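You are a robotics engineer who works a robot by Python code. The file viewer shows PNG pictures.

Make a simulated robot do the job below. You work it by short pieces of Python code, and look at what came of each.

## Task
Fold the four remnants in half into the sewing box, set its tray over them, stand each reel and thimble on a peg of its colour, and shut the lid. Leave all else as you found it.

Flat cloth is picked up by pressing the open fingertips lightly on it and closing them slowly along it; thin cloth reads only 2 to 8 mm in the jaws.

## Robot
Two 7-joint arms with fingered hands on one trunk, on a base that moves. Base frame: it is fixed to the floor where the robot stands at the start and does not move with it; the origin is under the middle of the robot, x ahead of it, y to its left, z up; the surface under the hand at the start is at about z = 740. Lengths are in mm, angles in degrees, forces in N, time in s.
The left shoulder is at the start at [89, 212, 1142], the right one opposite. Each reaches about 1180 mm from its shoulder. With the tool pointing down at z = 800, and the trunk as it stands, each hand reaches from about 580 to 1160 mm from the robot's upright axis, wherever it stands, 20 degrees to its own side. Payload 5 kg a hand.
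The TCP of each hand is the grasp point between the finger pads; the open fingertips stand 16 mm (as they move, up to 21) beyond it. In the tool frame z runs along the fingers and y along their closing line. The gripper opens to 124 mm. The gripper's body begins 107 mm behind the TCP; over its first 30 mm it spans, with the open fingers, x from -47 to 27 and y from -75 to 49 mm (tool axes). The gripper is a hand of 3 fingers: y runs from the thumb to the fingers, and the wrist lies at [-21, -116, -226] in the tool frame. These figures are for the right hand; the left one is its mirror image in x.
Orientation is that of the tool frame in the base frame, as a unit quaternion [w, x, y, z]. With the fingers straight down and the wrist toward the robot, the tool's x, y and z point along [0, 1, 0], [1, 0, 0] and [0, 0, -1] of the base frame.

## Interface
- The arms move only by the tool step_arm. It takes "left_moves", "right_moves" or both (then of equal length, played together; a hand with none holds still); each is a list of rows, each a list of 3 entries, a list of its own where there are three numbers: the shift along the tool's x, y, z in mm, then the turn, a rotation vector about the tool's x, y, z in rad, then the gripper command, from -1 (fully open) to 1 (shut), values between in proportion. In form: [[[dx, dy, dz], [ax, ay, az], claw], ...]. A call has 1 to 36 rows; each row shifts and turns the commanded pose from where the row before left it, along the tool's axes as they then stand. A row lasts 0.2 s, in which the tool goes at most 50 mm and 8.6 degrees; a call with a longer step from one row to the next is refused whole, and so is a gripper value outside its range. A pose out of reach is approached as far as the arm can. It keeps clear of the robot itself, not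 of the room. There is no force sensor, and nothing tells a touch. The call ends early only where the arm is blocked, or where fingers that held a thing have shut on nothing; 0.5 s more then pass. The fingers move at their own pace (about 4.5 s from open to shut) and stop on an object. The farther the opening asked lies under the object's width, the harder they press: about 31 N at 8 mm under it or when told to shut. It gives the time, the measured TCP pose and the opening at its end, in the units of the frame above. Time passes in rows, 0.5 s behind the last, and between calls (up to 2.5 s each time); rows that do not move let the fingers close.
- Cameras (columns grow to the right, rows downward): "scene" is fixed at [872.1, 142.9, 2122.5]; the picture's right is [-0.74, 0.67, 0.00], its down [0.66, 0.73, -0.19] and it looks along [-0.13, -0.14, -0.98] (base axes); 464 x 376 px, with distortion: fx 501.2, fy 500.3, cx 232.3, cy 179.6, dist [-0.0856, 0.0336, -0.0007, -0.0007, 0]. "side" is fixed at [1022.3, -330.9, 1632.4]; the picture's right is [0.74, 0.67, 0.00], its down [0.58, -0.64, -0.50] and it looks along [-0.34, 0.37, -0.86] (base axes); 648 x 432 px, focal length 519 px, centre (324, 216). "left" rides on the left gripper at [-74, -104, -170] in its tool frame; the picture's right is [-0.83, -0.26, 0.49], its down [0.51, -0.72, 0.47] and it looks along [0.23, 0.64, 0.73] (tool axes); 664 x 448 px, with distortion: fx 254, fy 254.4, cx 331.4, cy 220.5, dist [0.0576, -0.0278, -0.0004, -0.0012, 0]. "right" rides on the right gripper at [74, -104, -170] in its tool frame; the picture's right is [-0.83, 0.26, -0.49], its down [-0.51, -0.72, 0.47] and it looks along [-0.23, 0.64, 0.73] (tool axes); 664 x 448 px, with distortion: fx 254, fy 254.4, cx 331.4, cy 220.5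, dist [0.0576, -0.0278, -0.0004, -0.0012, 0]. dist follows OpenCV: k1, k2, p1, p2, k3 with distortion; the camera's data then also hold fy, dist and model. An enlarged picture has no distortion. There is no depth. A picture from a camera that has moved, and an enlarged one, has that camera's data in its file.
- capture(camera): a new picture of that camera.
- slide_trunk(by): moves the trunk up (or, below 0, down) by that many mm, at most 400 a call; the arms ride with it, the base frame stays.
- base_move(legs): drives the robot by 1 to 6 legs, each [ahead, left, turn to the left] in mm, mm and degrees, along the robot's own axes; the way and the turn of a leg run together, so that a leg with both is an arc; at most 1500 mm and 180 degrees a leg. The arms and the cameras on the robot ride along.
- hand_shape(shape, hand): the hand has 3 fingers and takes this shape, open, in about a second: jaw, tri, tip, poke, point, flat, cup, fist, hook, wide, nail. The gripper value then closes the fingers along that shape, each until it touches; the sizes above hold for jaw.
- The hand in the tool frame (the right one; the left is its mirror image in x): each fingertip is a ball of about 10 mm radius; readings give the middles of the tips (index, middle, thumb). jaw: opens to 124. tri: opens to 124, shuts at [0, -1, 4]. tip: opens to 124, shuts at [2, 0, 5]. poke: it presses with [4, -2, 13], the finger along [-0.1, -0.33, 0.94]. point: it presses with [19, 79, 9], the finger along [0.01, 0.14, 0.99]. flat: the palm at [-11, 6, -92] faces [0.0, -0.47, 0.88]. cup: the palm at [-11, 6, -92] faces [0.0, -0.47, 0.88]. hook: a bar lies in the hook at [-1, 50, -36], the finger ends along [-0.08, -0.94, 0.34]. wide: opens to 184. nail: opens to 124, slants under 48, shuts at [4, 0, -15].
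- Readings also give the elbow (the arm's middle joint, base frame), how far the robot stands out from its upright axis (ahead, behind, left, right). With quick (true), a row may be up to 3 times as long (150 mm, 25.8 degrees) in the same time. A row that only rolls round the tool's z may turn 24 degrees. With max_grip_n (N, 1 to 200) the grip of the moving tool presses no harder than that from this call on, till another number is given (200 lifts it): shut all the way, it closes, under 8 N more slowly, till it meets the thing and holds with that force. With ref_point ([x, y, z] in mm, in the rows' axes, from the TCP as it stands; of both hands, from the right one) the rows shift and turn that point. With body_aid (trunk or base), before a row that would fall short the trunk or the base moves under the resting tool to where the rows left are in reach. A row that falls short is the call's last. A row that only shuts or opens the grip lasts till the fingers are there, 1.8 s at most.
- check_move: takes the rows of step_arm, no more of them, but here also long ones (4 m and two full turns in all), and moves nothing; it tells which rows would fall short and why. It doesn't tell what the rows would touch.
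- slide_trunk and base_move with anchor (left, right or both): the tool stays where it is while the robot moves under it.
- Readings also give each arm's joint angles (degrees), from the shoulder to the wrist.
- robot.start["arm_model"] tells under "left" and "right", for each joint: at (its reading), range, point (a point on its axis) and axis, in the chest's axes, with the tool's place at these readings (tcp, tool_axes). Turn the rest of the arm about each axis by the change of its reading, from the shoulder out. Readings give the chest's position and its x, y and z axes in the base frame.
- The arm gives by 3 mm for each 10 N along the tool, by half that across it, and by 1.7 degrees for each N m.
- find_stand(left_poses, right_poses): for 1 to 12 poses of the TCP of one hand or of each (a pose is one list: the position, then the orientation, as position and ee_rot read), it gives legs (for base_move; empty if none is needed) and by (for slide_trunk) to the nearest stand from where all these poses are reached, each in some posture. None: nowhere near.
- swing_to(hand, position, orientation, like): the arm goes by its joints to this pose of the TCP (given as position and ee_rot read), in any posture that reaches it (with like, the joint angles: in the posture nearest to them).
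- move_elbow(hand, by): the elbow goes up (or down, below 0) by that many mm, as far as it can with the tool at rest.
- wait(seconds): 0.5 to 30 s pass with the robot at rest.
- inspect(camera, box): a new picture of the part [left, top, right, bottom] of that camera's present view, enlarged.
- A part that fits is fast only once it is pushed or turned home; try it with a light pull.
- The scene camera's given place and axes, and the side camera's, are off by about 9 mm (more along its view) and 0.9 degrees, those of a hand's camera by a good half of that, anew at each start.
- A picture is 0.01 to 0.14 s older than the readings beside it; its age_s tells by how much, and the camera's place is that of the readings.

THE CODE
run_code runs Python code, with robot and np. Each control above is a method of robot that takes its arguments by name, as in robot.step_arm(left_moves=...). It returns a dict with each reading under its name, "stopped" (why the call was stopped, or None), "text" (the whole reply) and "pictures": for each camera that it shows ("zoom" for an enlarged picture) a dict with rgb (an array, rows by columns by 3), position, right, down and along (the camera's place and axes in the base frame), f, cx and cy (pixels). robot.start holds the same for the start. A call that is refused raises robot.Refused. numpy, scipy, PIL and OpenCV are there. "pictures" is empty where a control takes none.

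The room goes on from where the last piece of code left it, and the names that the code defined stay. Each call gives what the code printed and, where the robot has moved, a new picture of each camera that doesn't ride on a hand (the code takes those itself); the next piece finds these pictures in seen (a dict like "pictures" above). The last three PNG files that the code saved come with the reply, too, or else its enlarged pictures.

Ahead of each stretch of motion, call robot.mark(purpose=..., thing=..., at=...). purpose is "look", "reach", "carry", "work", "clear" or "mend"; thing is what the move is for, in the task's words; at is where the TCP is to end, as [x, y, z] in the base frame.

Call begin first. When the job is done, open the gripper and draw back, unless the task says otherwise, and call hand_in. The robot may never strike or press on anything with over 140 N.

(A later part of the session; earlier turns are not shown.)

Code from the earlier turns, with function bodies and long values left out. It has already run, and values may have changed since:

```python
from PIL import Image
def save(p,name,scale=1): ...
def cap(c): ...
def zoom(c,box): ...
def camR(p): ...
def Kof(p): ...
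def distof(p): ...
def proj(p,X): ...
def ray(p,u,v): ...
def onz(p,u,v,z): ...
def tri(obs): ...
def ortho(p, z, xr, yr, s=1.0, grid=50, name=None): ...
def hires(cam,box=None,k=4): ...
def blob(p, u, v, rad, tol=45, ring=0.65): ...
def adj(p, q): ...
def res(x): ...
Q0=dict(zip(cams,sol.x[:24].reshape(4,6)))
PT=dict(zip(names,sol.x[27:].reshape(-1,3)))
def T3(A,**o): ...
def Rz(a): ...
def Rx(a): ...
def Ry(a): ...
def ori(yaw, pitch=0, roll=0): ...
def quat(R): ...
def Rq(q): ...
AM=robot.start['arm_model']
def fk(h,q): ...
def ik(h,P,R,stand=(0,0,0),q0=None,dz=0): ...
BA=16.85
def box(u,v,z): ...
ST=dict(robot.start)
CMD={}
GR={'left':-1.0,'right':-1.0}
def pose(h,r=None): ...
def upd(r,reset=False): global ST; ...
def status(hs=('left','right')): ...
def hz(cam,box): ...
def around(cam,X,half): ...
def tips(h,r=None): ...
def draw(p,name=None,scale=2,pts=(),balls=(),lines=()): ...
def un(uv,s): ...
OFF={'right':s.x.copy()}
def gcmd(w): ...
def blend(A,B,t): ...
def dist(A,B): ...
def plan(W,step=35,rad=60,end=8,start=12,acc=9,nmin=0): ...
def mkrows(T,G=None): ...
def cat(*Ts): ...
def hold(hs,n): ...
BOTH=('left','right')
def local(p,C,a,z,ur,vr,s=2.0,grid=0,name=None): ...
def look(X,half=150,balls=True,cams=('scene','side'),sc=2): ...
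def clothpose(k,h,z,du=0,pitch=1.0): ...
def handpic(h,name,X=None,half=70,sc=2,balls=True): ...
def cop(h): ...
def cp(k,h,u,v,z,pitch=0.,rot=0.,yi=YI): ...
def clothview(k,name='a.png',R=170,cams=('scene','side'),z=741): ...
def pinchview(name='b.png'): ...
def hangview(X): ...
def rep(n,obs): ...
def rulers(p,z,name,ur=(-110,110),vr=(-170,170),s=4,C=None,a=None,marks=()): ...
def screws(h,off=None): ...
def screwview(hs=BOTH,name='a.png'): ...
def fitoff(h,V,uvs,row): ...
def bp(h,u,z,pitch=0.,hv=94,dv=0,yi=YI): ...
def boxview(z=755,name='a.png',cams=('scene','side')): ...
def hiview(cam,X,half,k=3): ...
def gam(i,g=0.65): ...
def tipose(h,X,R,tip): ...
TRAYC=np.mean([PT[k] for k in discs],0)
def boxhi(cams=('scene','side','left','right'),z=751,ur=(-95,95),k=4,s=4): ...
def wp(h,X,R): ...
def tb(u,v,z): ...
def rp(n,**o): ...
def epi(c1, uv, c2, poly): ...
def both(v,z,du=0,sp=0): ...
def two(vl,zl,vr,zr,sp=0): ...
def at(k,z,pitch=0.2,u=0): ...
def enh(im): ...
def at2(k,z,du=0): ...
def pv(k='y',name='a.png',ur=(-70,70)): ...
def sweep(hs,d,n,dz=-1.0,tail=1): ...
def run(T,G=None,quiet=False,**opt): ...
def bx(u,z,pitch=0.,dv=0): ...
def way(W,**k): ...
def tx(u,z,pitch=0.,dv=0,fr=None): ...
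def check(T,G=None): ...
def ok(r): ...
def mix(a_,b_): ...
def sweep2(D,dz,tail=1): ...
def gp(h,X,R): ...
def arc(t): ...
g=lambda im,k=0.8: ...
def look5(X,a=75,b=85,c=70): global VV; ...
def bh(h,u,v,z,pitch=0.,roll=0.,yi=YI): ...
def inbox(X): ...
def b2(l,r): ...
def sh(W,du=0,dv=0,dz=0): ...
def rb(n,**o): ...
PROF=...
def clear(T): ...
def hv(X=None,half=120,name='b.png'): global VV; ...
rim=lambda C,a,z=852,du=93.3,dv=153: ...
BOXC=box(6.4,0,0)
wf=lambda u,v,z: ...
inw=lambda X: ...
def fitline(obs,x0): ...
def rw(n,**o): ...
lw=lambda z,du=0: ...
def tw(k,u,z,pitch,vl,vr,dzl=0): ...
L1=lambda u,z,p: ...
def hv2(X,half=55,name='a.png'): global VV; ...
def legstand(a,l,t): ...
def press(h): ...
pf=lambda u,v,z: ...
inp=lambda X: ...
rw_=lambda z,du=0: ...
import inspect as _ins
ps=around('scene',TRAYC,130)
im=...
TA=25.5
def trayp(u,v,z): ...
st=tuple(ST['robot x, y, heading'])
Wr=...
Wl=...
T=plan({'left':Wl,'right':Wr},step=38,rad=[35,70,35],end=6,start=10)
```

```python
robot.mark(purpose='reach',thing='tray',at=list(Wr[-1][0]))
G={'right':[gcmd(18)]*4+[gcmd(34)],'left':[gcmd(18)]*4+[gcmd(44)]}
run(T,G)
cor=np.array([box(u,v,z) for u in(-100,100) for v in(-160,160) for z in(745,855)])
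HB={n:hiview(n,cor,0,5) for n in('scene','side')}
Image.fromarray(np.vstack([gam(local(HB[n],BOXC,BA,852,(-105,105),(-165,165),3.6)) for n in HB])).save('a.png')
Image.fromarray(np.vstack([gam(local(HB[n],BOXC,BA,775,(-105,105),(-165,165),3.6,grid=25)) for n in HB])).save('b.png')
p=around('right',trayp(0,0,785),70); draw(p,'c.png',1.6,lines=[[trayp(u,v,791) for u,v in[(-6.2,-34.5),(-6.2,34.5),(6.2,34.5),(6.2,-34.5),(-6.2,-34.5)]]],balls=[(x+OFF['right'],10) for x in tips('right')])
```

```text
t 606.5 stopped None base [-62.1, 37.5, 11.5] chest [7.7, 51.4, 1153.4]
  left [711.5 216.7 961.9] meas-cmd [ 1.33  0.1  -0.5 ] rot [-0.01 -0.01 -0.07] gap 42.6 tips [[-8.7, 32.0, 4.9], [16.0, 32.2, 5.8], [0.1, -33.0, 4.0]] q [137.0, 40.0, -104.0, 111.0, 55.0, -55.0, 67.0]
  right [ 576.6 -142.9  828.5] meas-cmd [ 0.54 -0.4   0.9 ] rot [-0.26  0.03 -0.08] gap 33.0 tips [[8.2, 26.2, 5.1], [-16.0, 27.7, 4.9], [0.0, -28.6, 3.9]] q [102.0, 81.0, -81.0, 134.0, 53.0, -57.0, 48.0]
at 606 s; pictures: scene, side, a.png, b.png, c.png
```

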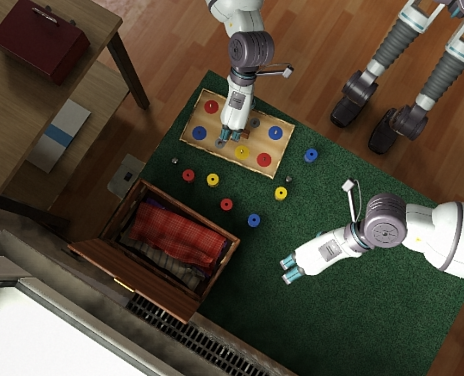

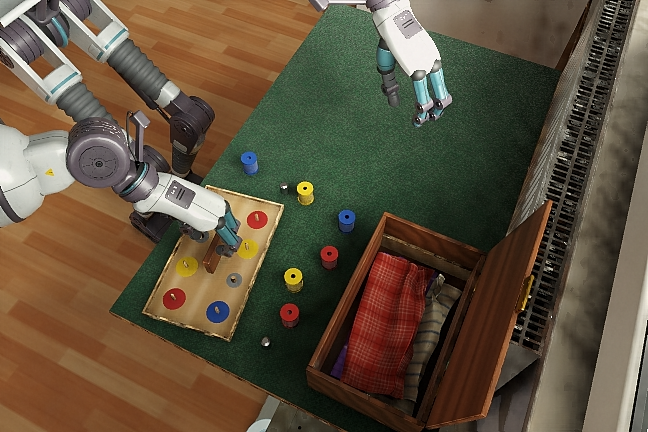

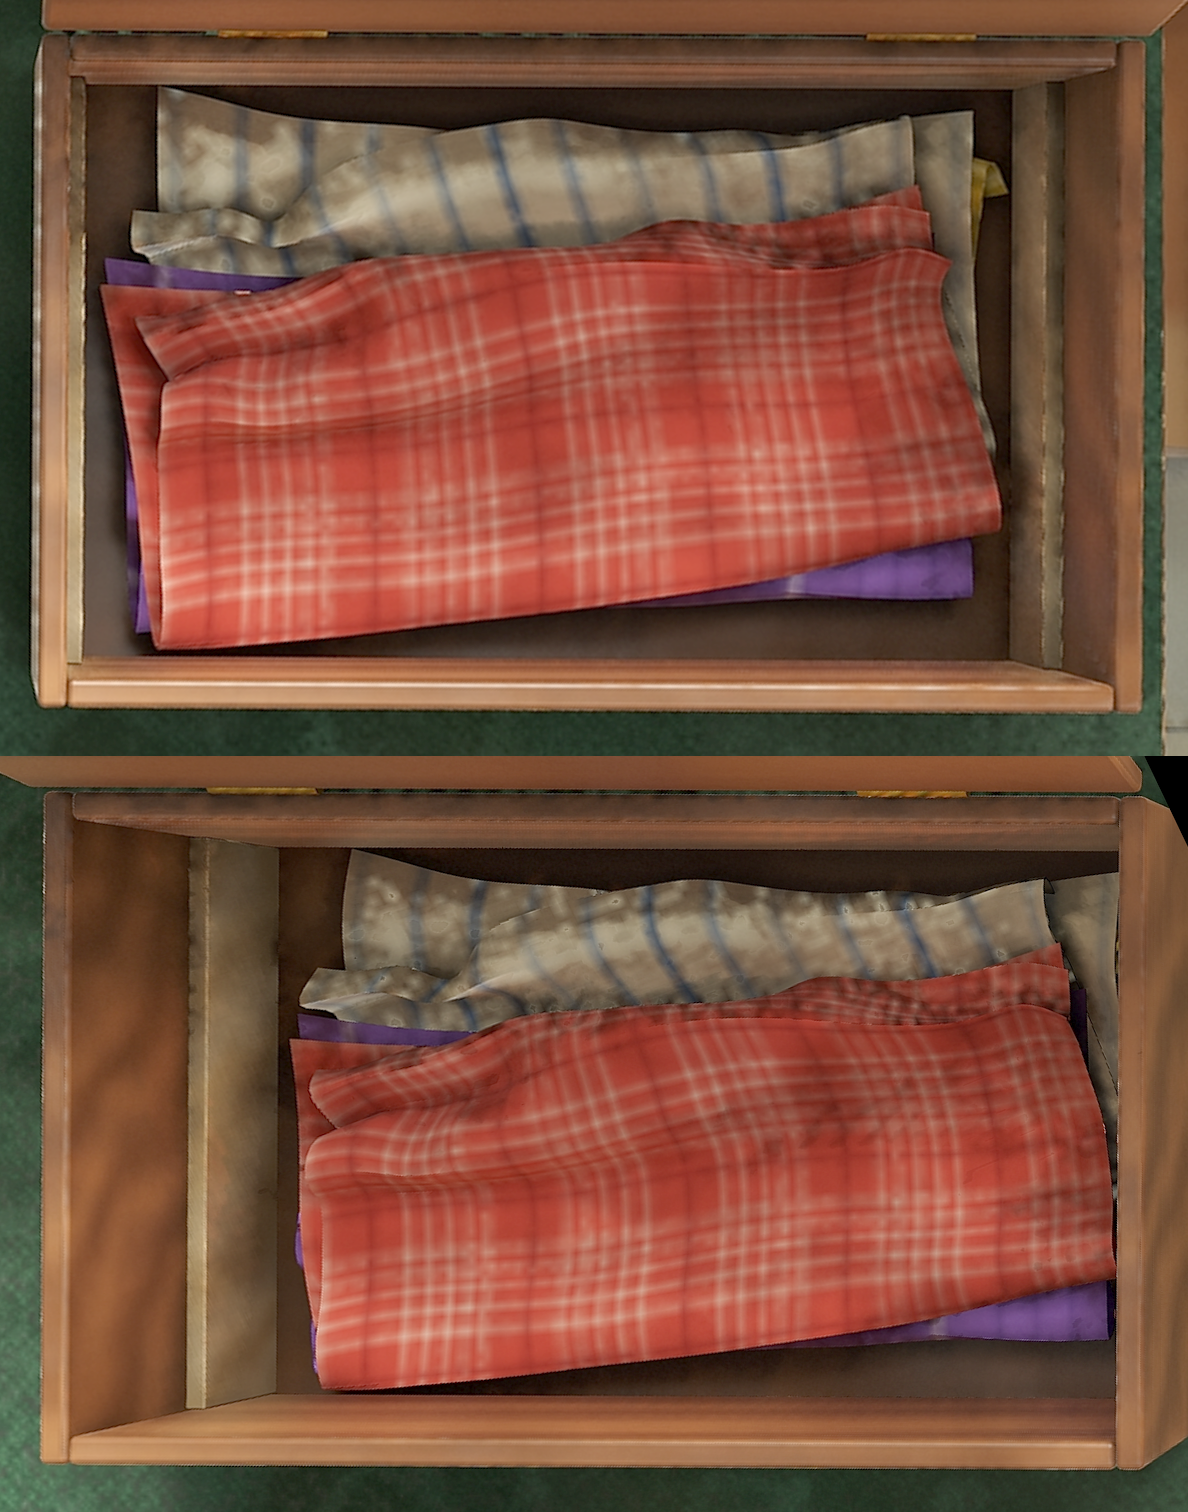

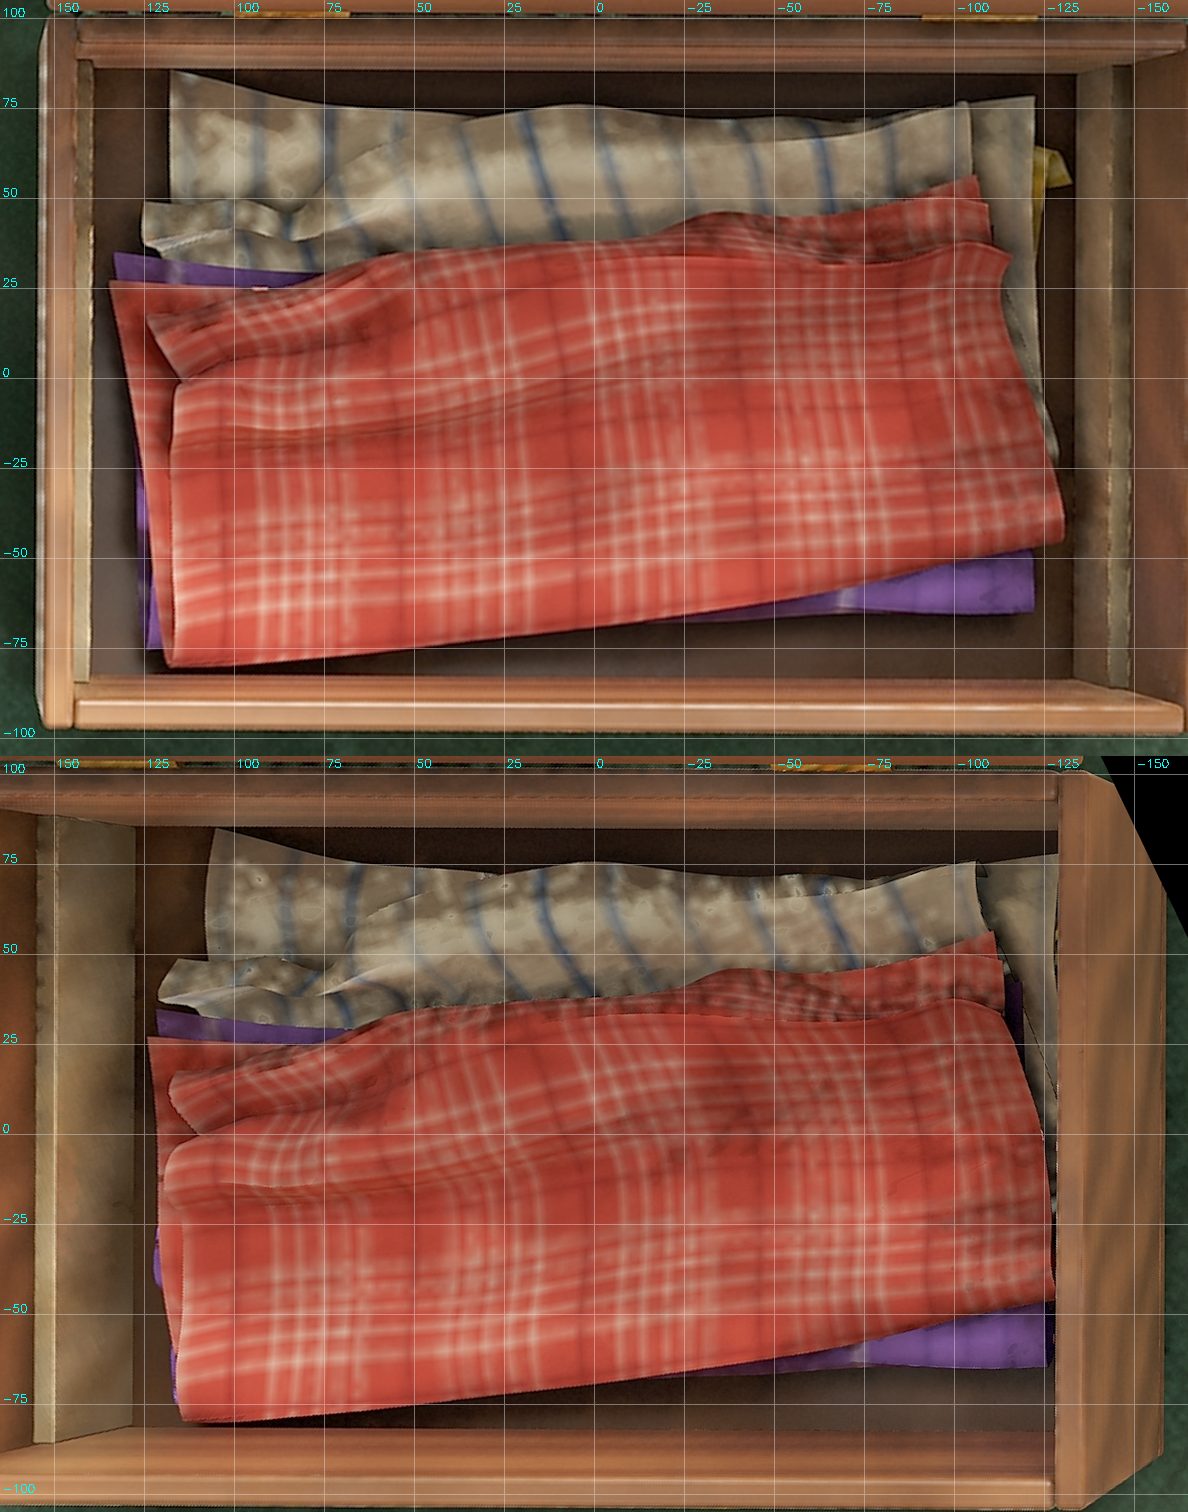

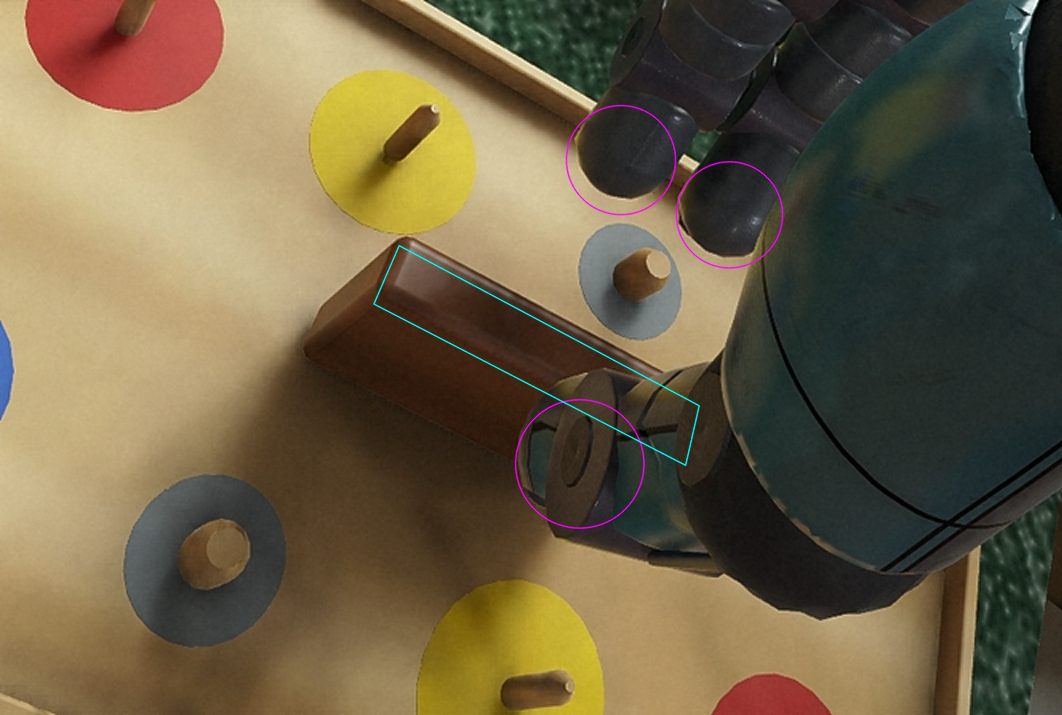

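```python
X=box(50,95,765)
VV={c:around(c,X,55) for c in('left','scene','side')}
Image.fromarray(gam(draw(VV['left'],None,1.8),0.6)).save('a.png')
Image.fromarray(gam(draw(VV['scene'],None,2.4),0.6)).save('b.png')
Image.fromarray(gam(draw(VV['side'],None,1.8),0.6)).save('c.png')
```

```text
at 606 s; pictures: a.png, b.png, c.png
```

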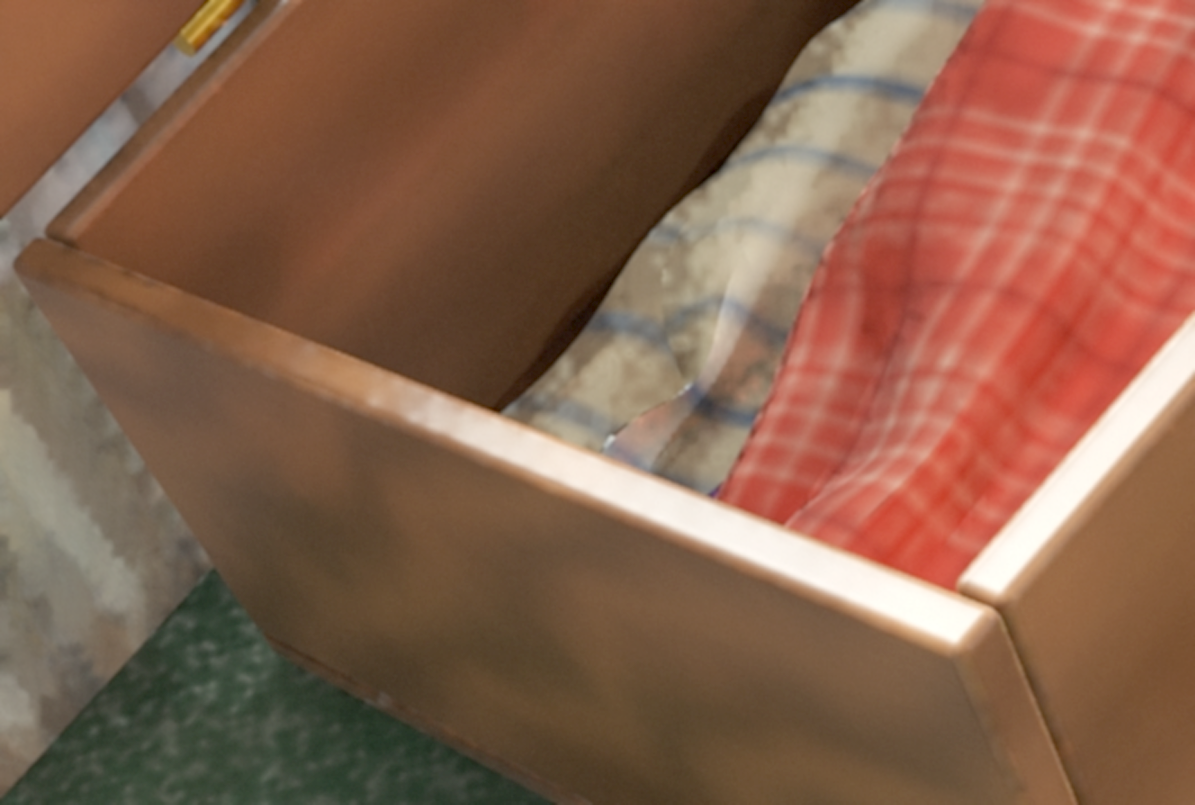

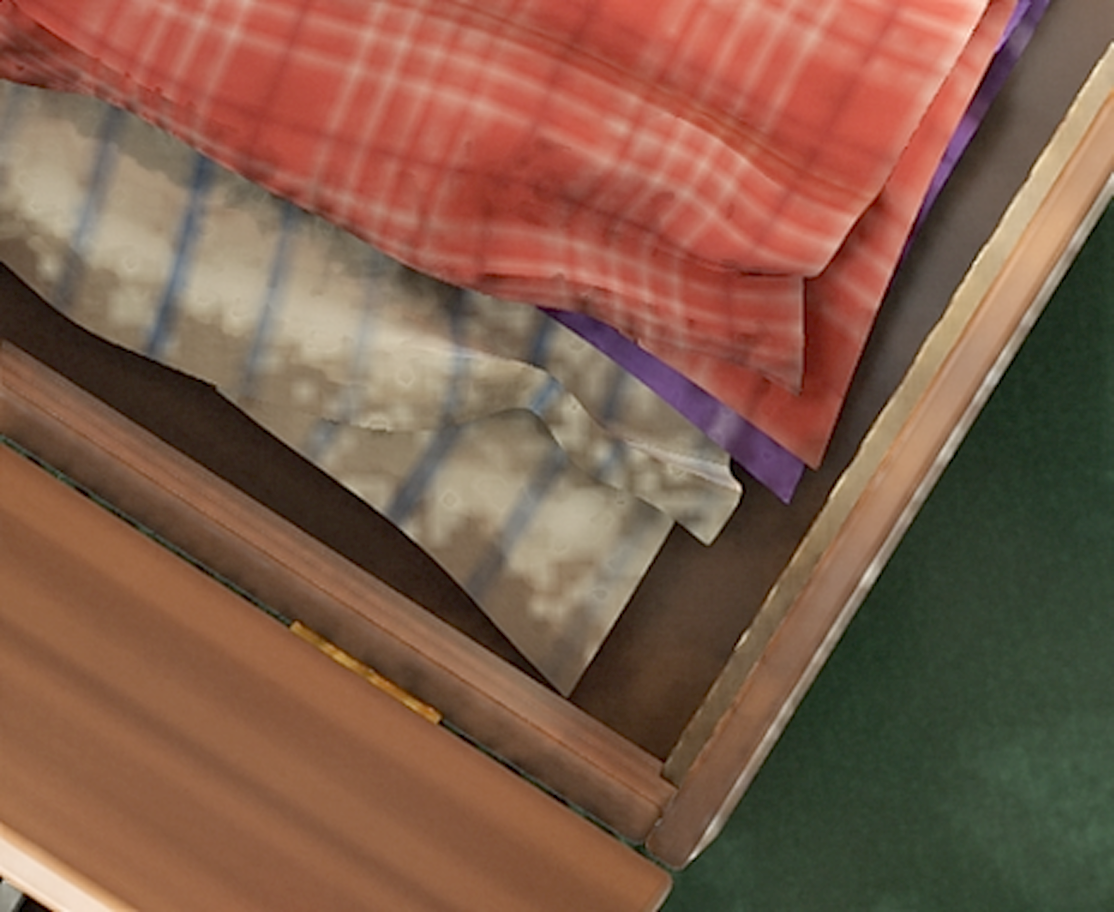

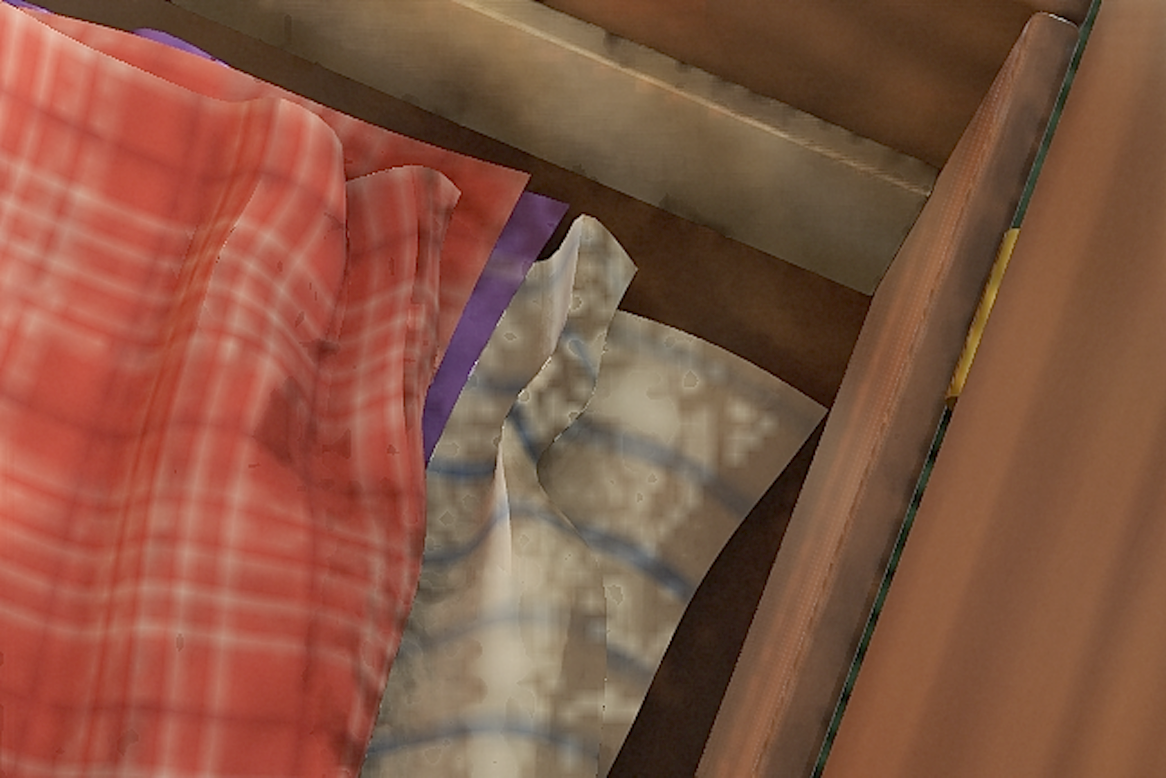

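```python
for n,a,b in [('apex left',(740,485),(587,216)),('corner',(710,545),(637,268)),('ridge s1',(612,440),(548,360)),('ridge s2',(552,380),(510,415)),('notch',(530,408),(538,470)),('purple corner',(790,503),(570,204)),('red bottom corner',(819,469),(530,174)),('red top corner',(801,392),(460,193)),('white bottom corner',(568,695),(826,410)),('stripe3 hem',(452,425),(578,530)),('stripe3 crest',(458,352),(520,512)),('stripe3 bottom hem',(400,520),(692,593)),('stripe2 bottom hem',(470,592),(743,513)),('purple edge s2',(545,312),(428,466)),('red ridge',(818,272),(330,125))]:
    rb(n,scene=un(a,2.4),side=un(b,1.8))
print(PROF)
```

```text
apex left [ 37.73 124.3  768.52] [0.71 0.71]
corner [ 49.47 124.92 756.56] [0.01 0.01]
ridge s1 [ 41.98  99.5  762.93] [0.67 0.67]
ridge s2 [ 38.93  84.57 769.19] [0.16 0.16]
notch [ 46.18  83.01 756.93] [0.31 0.31]
purple corner [ 35.34 133.37 752.46] [0.06 0.06]
red bottom corner [ 27.23 134.73 754.46] [0.1 0.1]
red top corner [ 17.32 124.5  757.84] [0.42 0.42]
white bottom corner [ 86.65 116.81 750.82] [0.08 0.08]
stripe3 hem [ 55.77  72.83 763.69] [0.09 0.09]
stripe3 crest [ 44.79  67.37 773.38] [1. 1.]
stripe3 bottom hem [ 76.09  73.46 757.08] [0.32 0.32]
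stripe2 bottom hem [ 79.91  91.45 754.71] [0.21 0.21]
purple edge s2 [ 29.66  75.89 756.76] [0.13 0.13]
red ridge [ -4.68 116.35 778.9 ] [1.37 1.37]
[[ -14.   14.]
 [ -21.    8.]
 [ -24.    0.]
 [ -40.  -20.]
 [ -50.  -45.]
 [ -62.  -65.]
 [ -66.  -90.]
 [ -75. -107.]
 [ -85. -137.]
 [-130. -170.]
 [  49. -137.]
 [  49. -107.]
 [  55. -100.]
 [  52.  -50.]
 [  38.  -22.]
 [  25.   -5.]
 [  21.    8.]
 [  14.   14.]]
at 606 s; pictures: none, as the robot has not moved
```

```python
def ptpose(h,X,R,tip):  # pose that puts the tool point 'tip' at X
    return (np.array(X,float)-OFF[h]-R@np.array(tip,float),R)
TIPL=[-19,79,-1]
robot.mark(purpose='reach',thing='white remnant (ruck at its corner)',at=list(ptpose('left',box(26,96,772),ori(BA,-22),TIPL)[0]))
r=robot.hand_shape(shape='point',hand='left'); upd(r); GR['left']=-1.0
status(['left'])
P,R=pose('left'); X=P+OFF['left']+R@[0,10,-50]
VV={c:around(c,X,110) for c in('scene','side','right','left')}
grid=[[P+OFF['left']+R@[0,y,z] for y in(-80,100)] for z in(0,-20,-40,-60,-80,-100)]+[[P+OFF['left']+R@[0,y,z] for z in(10,-110)] for y in(-80,-60,-40,-20,0,20,40,60,80)]
draw(VV['right'],'a.png',1.8,lines=grid); draw(VV['side'],'b.png',1.8,lines=grid); draw(VV['left'],'c.png',1.5)
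```

```text
t 608.1 stopped None base [-62.1, 37.5, 11.5] chest [7.6, 51.4, 1153.4]
  left [711.3 216.7 961.9] meas-cmd [ 1.13  0.1  -0.5 ] rot [-0.01 -0.01 -0.07] gap 0.0 tips [[-19.3, 83.6, -2.1], [12.9, -9.3, -66.1], [-24.9, 40.3, -32.0]] q [137.0, 40.0, -104.0, 111.0, 55.0, -55.0, 67.0]
at 608 s; pictures: scene, side, a.png, b.png, c.png
```

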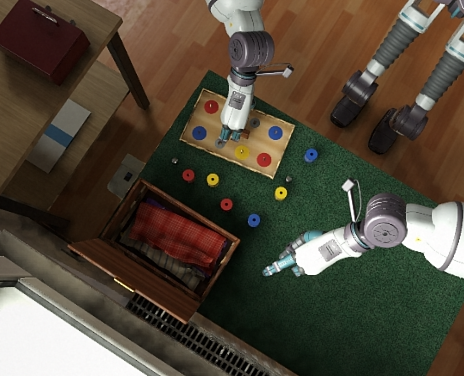

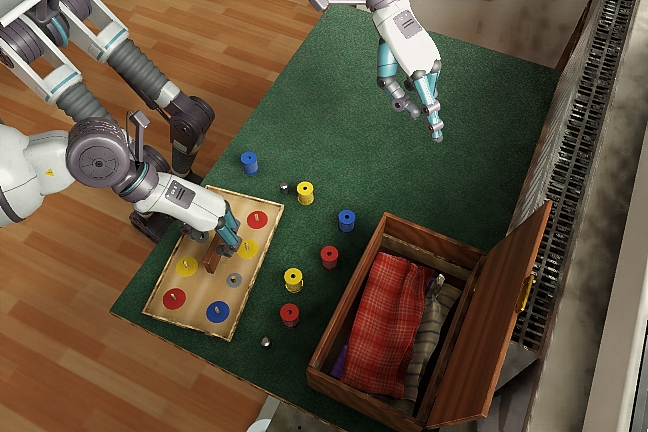

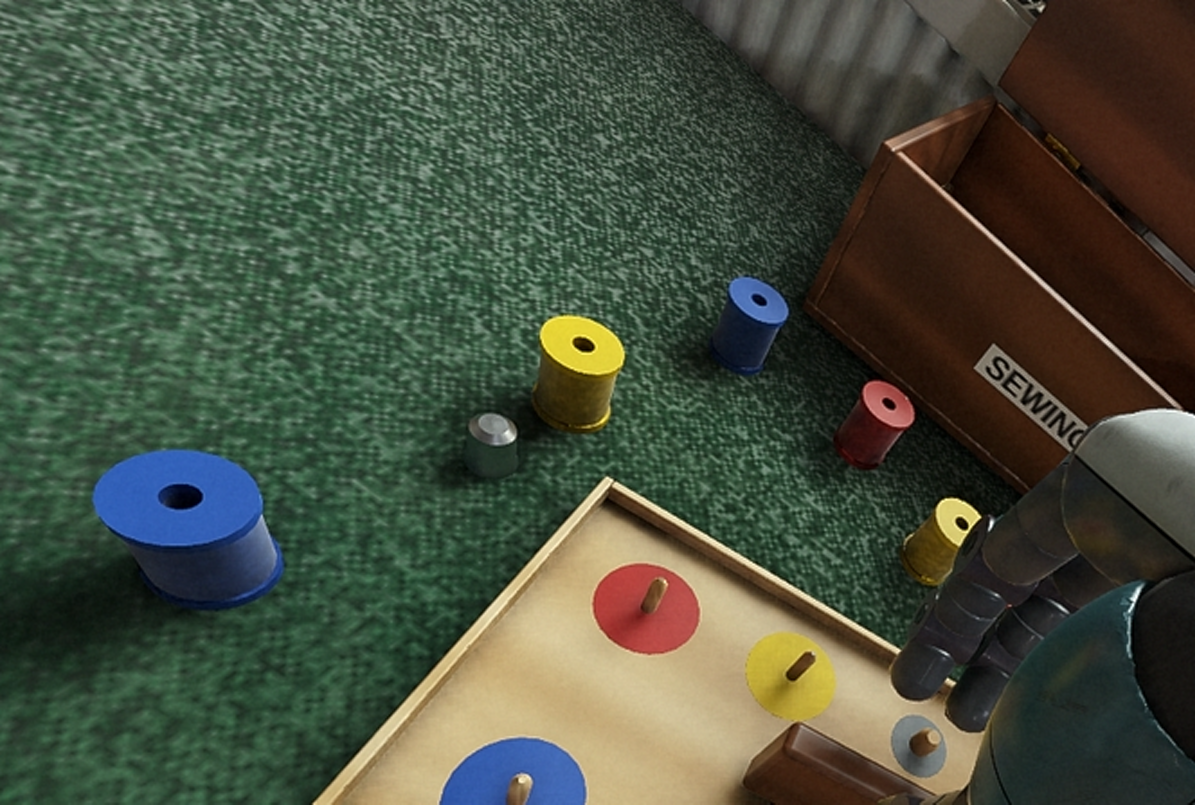

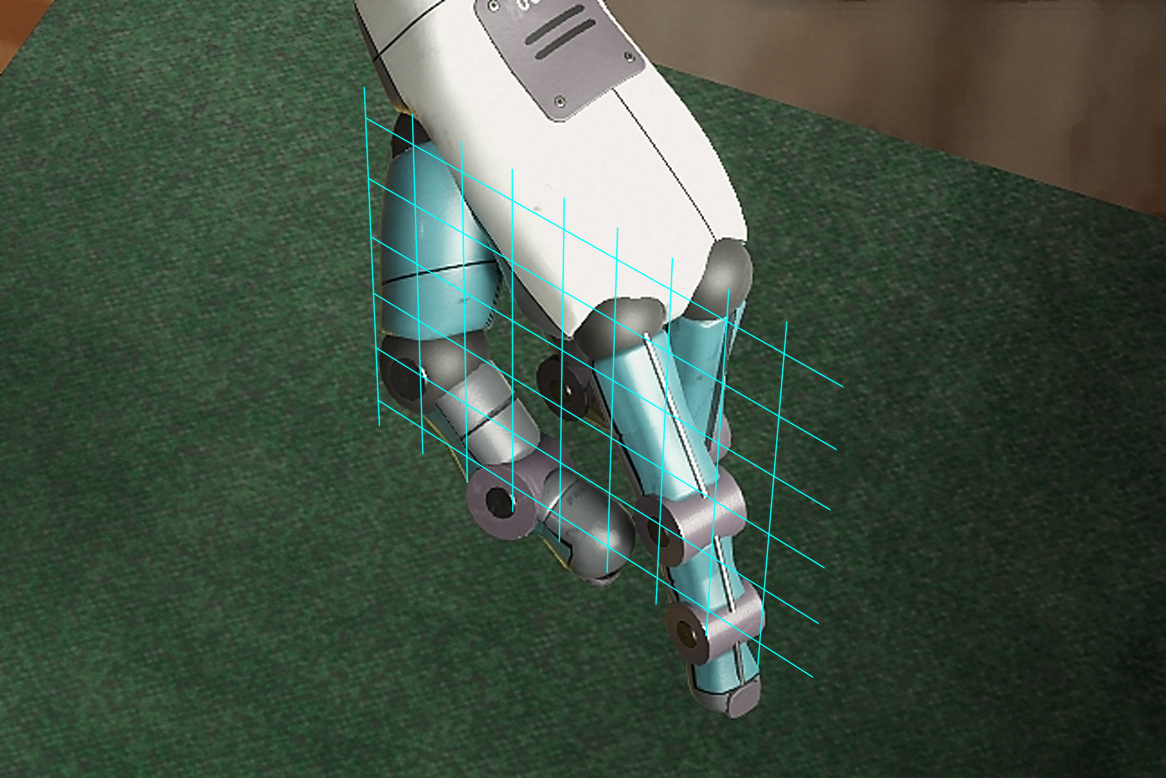

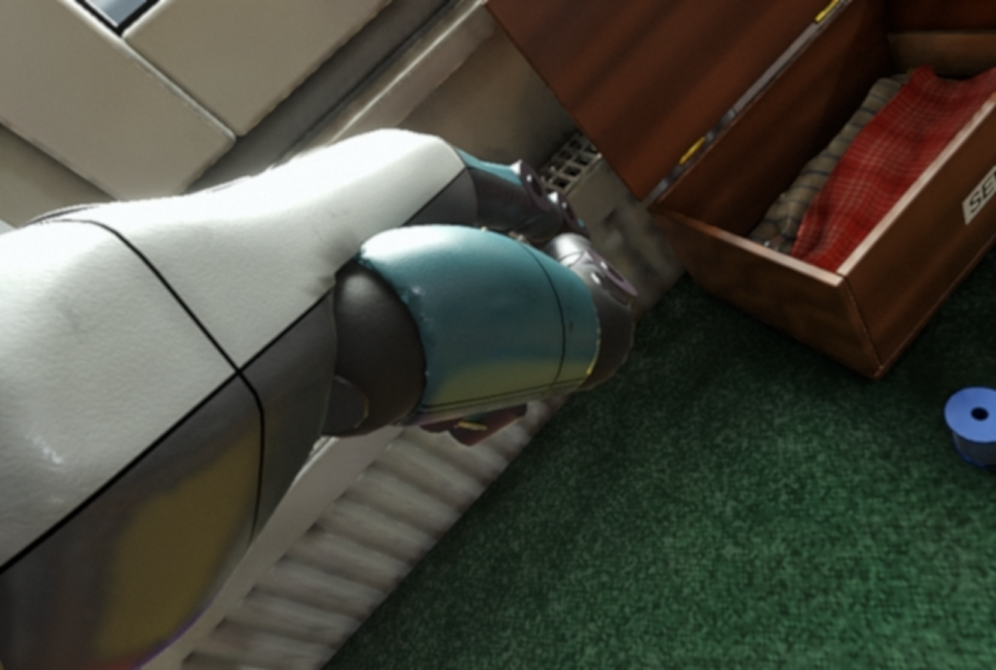

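```python
TIPL=[-19.3,83.6,-2.1]
PP=[(94,-2),(94,-22),(88,-50),(55,-100),(49,-137)]; PQ=[(50,-22),(40,-20),(0,-13),(-12,-20),(-45,-38),(-52,-55),(-62,-75),(-66,-95),(-75,-107),(-85,-137),(-130,-170)]
def dens(L,n=8): L=np.array(L,float); return np.concatenate([np.linspace(a,c,n) for a,c in zip(L[:-1],L[1:])])
CL=np.array([[x,y,z] for y,z in dens(PP) for x in(-31,-7)]+[[x,y,z] for y,z in dens(PQ) for x in(-35,15)]+[[30,y,z] for y,z in dens([(60,-55),(50,-40),(10,-38),(-15,-60)])]+[[37,y,z] for y,z in dens([(50,-95),(-70,-130)])])
def wallgap(h,P,R,CL):
    X=(Rz(BA).T@((P+OFF[h]+CL@R.T)-np.r_[BOXC[:2],0]).T).T
    dz=np.maximum(X[:,2]-852,0)
    def g(a,lim): # distance to the wall slab lim..lim+8
        d=np.where(a<lim,lim-a,np.maximum(a-lim-8,0)); return np.hypot(d,dz).min()
    return [round(x) for x in (g(-X[:,0],85.3),g(X[:,0],85.3),g(X[:,1],145),g(-X[:,1],145))]+[round(X[:,2].min())]
def sp(u,v,z,p,ro=22): return ptpose('left',box(u,v,z),ori(BA,p,ro),TIPL)
Wl=[sp(5,125,905,-14,12),sp(26,102,850,-22),sp(27,102,773,-22),sp(46,102,767,-15),sp(68,102,765,-7)]
T=plan({'left':Wl},step=30,rad=[50,30,5,10],end=5,start=10,acc=6)
for P,R in T['left']: print(inbox(P+OFF['left']+R@TIPL).round(),wallgap('left',P,R,CL))
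r=check(T)
```

```text
[-51. 243. 974.] [122, 174, 145, 393, 972]
[-47. 235. 969.] [119, 167, 136, 384, 969]
[-41. 224. 963.] [116, 159, 125, 371, 964]
[-33. 209. 955.] [112, 147, 111, 355, 955]
[-25. 192. 945.] [106, 135, 95, 336, 944]
[-17. 176. 935.] [99, 122, 82, 318, 933]
[ -9. 159. 925.] [93, 110, 70, 300, 922]
[ -2. 143. 915.] [87, 98, 61, 282, 911]
[  6. 128. 901.] [77, 83, 49, 264, 896]
[ 14. 115. 882.] [64, 66, 35, 245, 875]
[ 22. 106. 858.] [50, 51, 28, 226, 850]
[ 26. 102. 827.] [34, 39, 25, 210, 819]
[ 27. 102. 799.] [16, 36, 14, 199, 790]
[ 29. 102. 773.] [4, 35, 11, 191, 765]
[ 40. 102. 769.] [8, 27, 11, 190, 762]
[ 49. 102. 767.] [10, 20, 11, 190, 760]
[ 57. 102. 766.] [11, 14, 11, 190, 760]
[ 62. 102. 765.] [13, 9, 11, 189, 759]
[ 66. 102. 765.] [15, 6, 11, 189, 759]
[ 68. 102. 765.] [16, 4, 11, 189, 759]
20 rows: every row is in reach
at 608 s; pictures: scene, side
```

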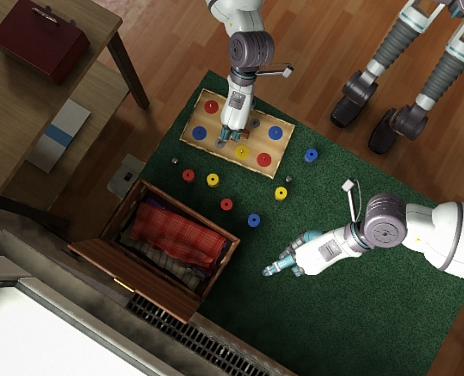

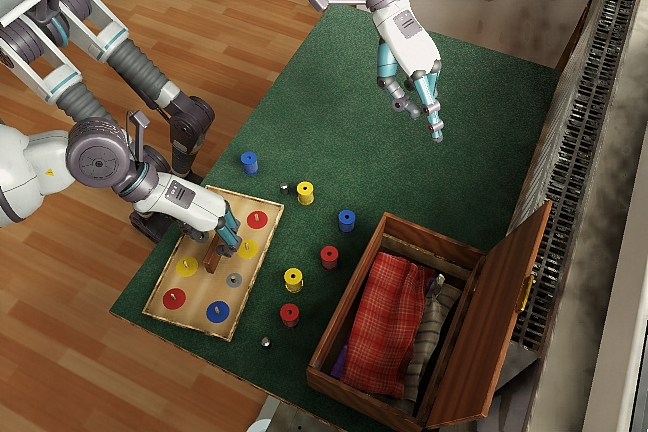

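```python
Wl=[sp(5,125,905,-16,12),sp(26,102,850,-26),sp(27,102,775,-26)]
T=plan({'left':Wl},step=34,rad=[50,30],end=5,start=10,acc=7)
n=len(T['left'])
T['right']=plan({'right':[wp('right',trayp(0,2,779),ori(TA))]},step=14,end=4,start=4,acc=4,nmin=n)['right']
print([wallgap('left',P,R,CL) for P,R in T['left'][-4:]])
r=check(T)
if ok(r):
    run(T)
    X=box(40,100,768)
    VV={c:around(c,X,60) for c in('left','scene','side')}
    b=[(tips('left')[0]+OFF['left'],10)]
    Image.fromarray(gam(draw(VV['left'],None,1.6,balls=b),0.6)).save('a.png')
    Image.fromarray(gam(draw(VV['scene'],None,2,balls=b),0.6)).save('b.png')
    Image.fromarray(gam(draw(VV['side'],None,1.6,balls=b),0.6)).save('c.png')
    print(inbox(b[0][0]))
```

```text
[[26, 33, 17, 200, 794], [18, 33, 11, 195, 780], [12, 33, 11, 193, 771], [10, 33, 11, 191, 766]]
16 rows: every row is in reach

t 611.7 stopped None base [-62.1, 37.5, 11.5] chest [7.7, 51.4, 1153.6]
  left [834.   66.8 818.5] meas-cmd [ 0.86  0.32 -0.3 ] rot [-0.12 -0.06  0.  ] gap 119.1 tips [[-17.7, 78.5, -0.1], [14.2, -8.5, -68.6], [-23.1, 36.9, -32.1]] q [120.0, -13.0, -97.0, 32.0, 73.0, -89.0, 40.0]
  right [ 577.  -143.1  781.7] meas-cmd [ 0.94 -0.6   1.1 ] rot [-0.26  0.03 -0.08] gap 33.0 tips [[8.2, 26.2, 5.1], [-16.0, 27.7, 4.9], [0.0, -28.6, 3.9]] q [101.0, 80.0, -86.0, 132.0, 46.0, -53.0, 51.0]
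[ 22.8  104.2  775.88]
at 612 s; pictures: scene, side, a.png, b.png, c.png
```

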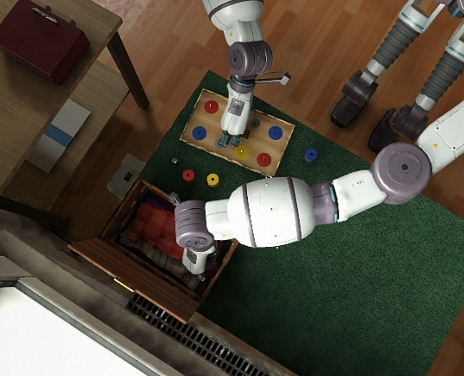

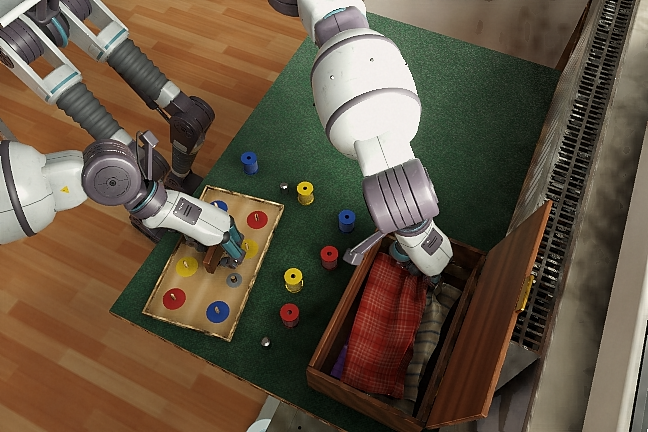

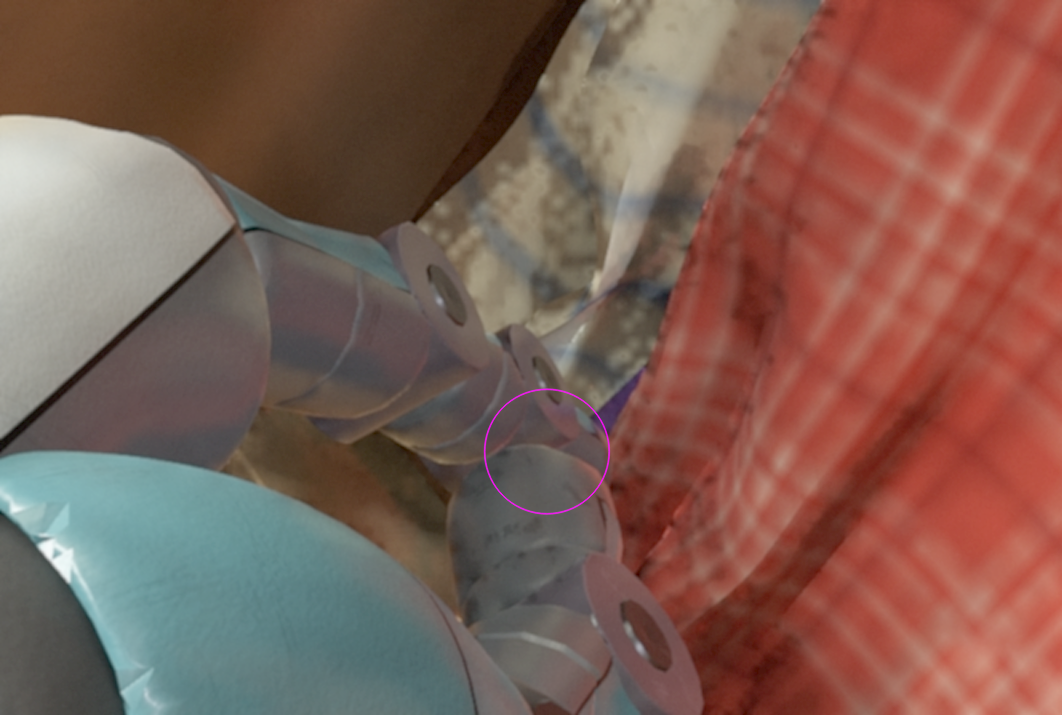

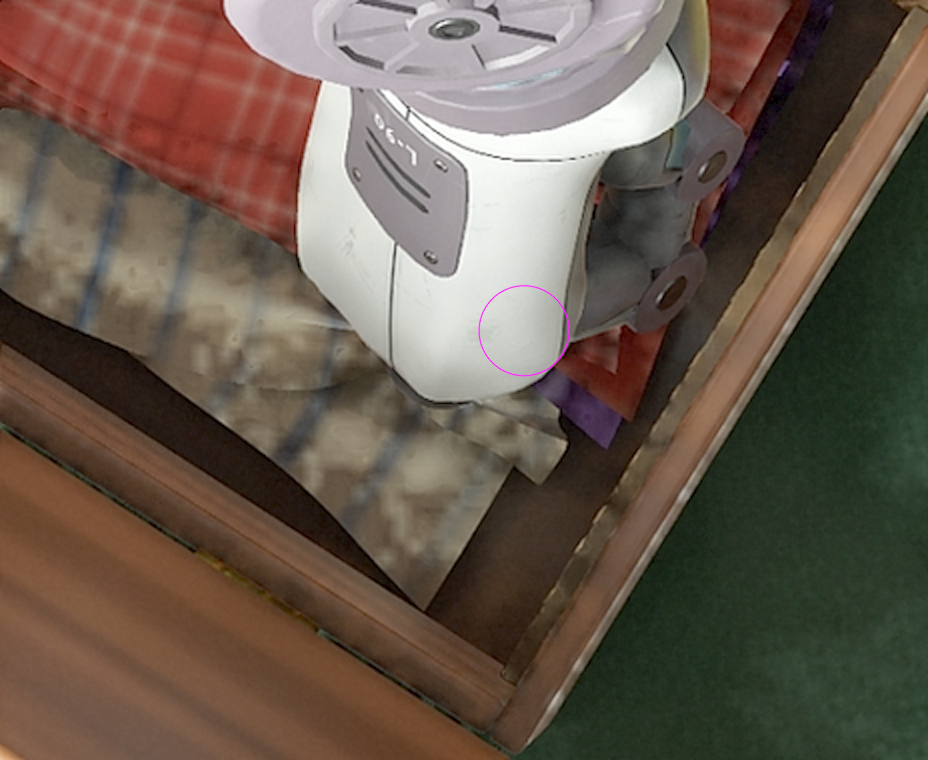

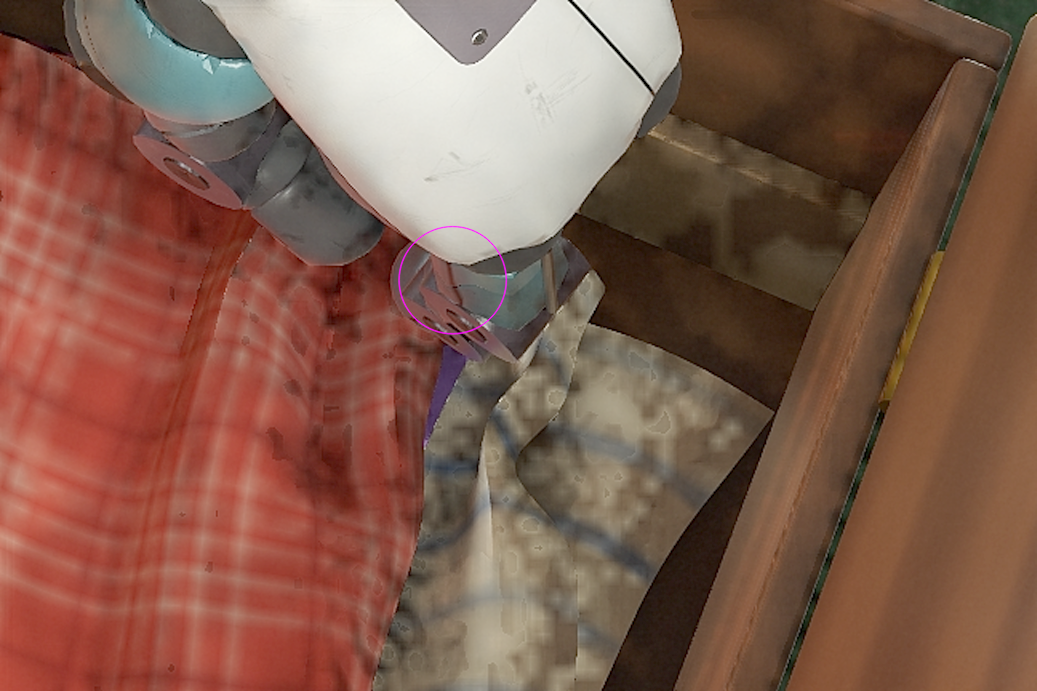

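```python
TIPL=[-17.7,78.5,-0.1]; CL[:,1]-=np.where(CL[:,1]>80,4,0)
Wl=[sp(34,104,768,-22),sp(44,104,765.5,-16),sp(58,103,764.5,-10),sp(70,102,764.5,-4),sp(70,102,800,-6)]
T=plan({'left':Wl[:4]},step=7,rad=5,end=4,start=4,acc=3)
print([wallgap('left',P,R,CL) for P,R in T['left']])
T['right']=[CMD['right']]*len(T['left'])
r=check(T)
if ok(r):
    robot.mark(purpose='work',thing='white remnant (smooth its corner)',at=list(Wl[3][0]))
    run(T,{'right':1.0,'left':-1.0},max_grip_n=30)
    X=box(50,100,765)
    VV={c:around(c,X,60) for c in('left','scene','side')}
    b=[(tips('left')[0]+OFF['left'],10)]
    Image.fromarray(gam(draw(VV['left'],None,1.6,balls=b),0.6)).save('a.png')
    Image.fromarray(gam(draw(VV['scene'],None,2,balls=b),0.6)).save('b.png')
    Image.fromarray(gam(draw(VV['side'],None,1.6,balls=b),0.6)).save('c.png')
    print(inbox(b[0][0]))
```

```text
[[10, 34, 11, 191, 767], [12, 32, 11, 191, 765], [13, 30, 11, 190, 763], [15, 28, 11, 190, 761], [15, 26, 11, 190, 760], [15, 25, 11, 190, 760], [15, 24, 11, 190, 760], [15, 23, 11, 189, 760], [14, 22, 11, 189, 759], [14, 20, 11, 189, 759], [15, 19, 11, 189, 759], [15, 16, 12, 189, 759], [15, 14, 12, 188, 759], [16, 12, 12, 188, 759], [16, 10, 12, 188, 760], [17, 8, 12, 188, 760], [17, 6, 13, 187, 760], [17, 4, 13, 185, 760], [17, 3, 13, 184, 760], [16, 2, 13, 184, 760]]
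20 rows: every row is in reach

t 616.2 stopped None base [-62.1, 37.5, 11.5] chest [7.5, 51.4, 1153.7]
  left [870.5  74.9 778.5] meas-cmd [ 0.37 -0.45 -0.4 ] rot [0.02 0.05 0.01] gap 119.1 tips [[-18.3, 77.2, -0.3], [14.2, -8.5, -68.6], [-23.1, 36.9, -32.1]] q [115.0, -7.0, -95.0, 48.0, 47.0, -83.0, 58.0]
  right [ 576.8 -142.9  780.9] meas-cmd [ 0.74 -0.4   0.3 ] rot [-0.26  0.03 -0.08] gap 8.1 tips [[6.0, 12.0, 4.9], [-15.9, 12.0, 3.8], [1.3, -15.8, 3.3]] q [100.0, 80.0, -86.0, 132.0, 46.0, -53.0, 52.0]
[ 68.92 100.85 764.09]
at 616 s; pictures: scene, side, a.png, b.png, c.png
```

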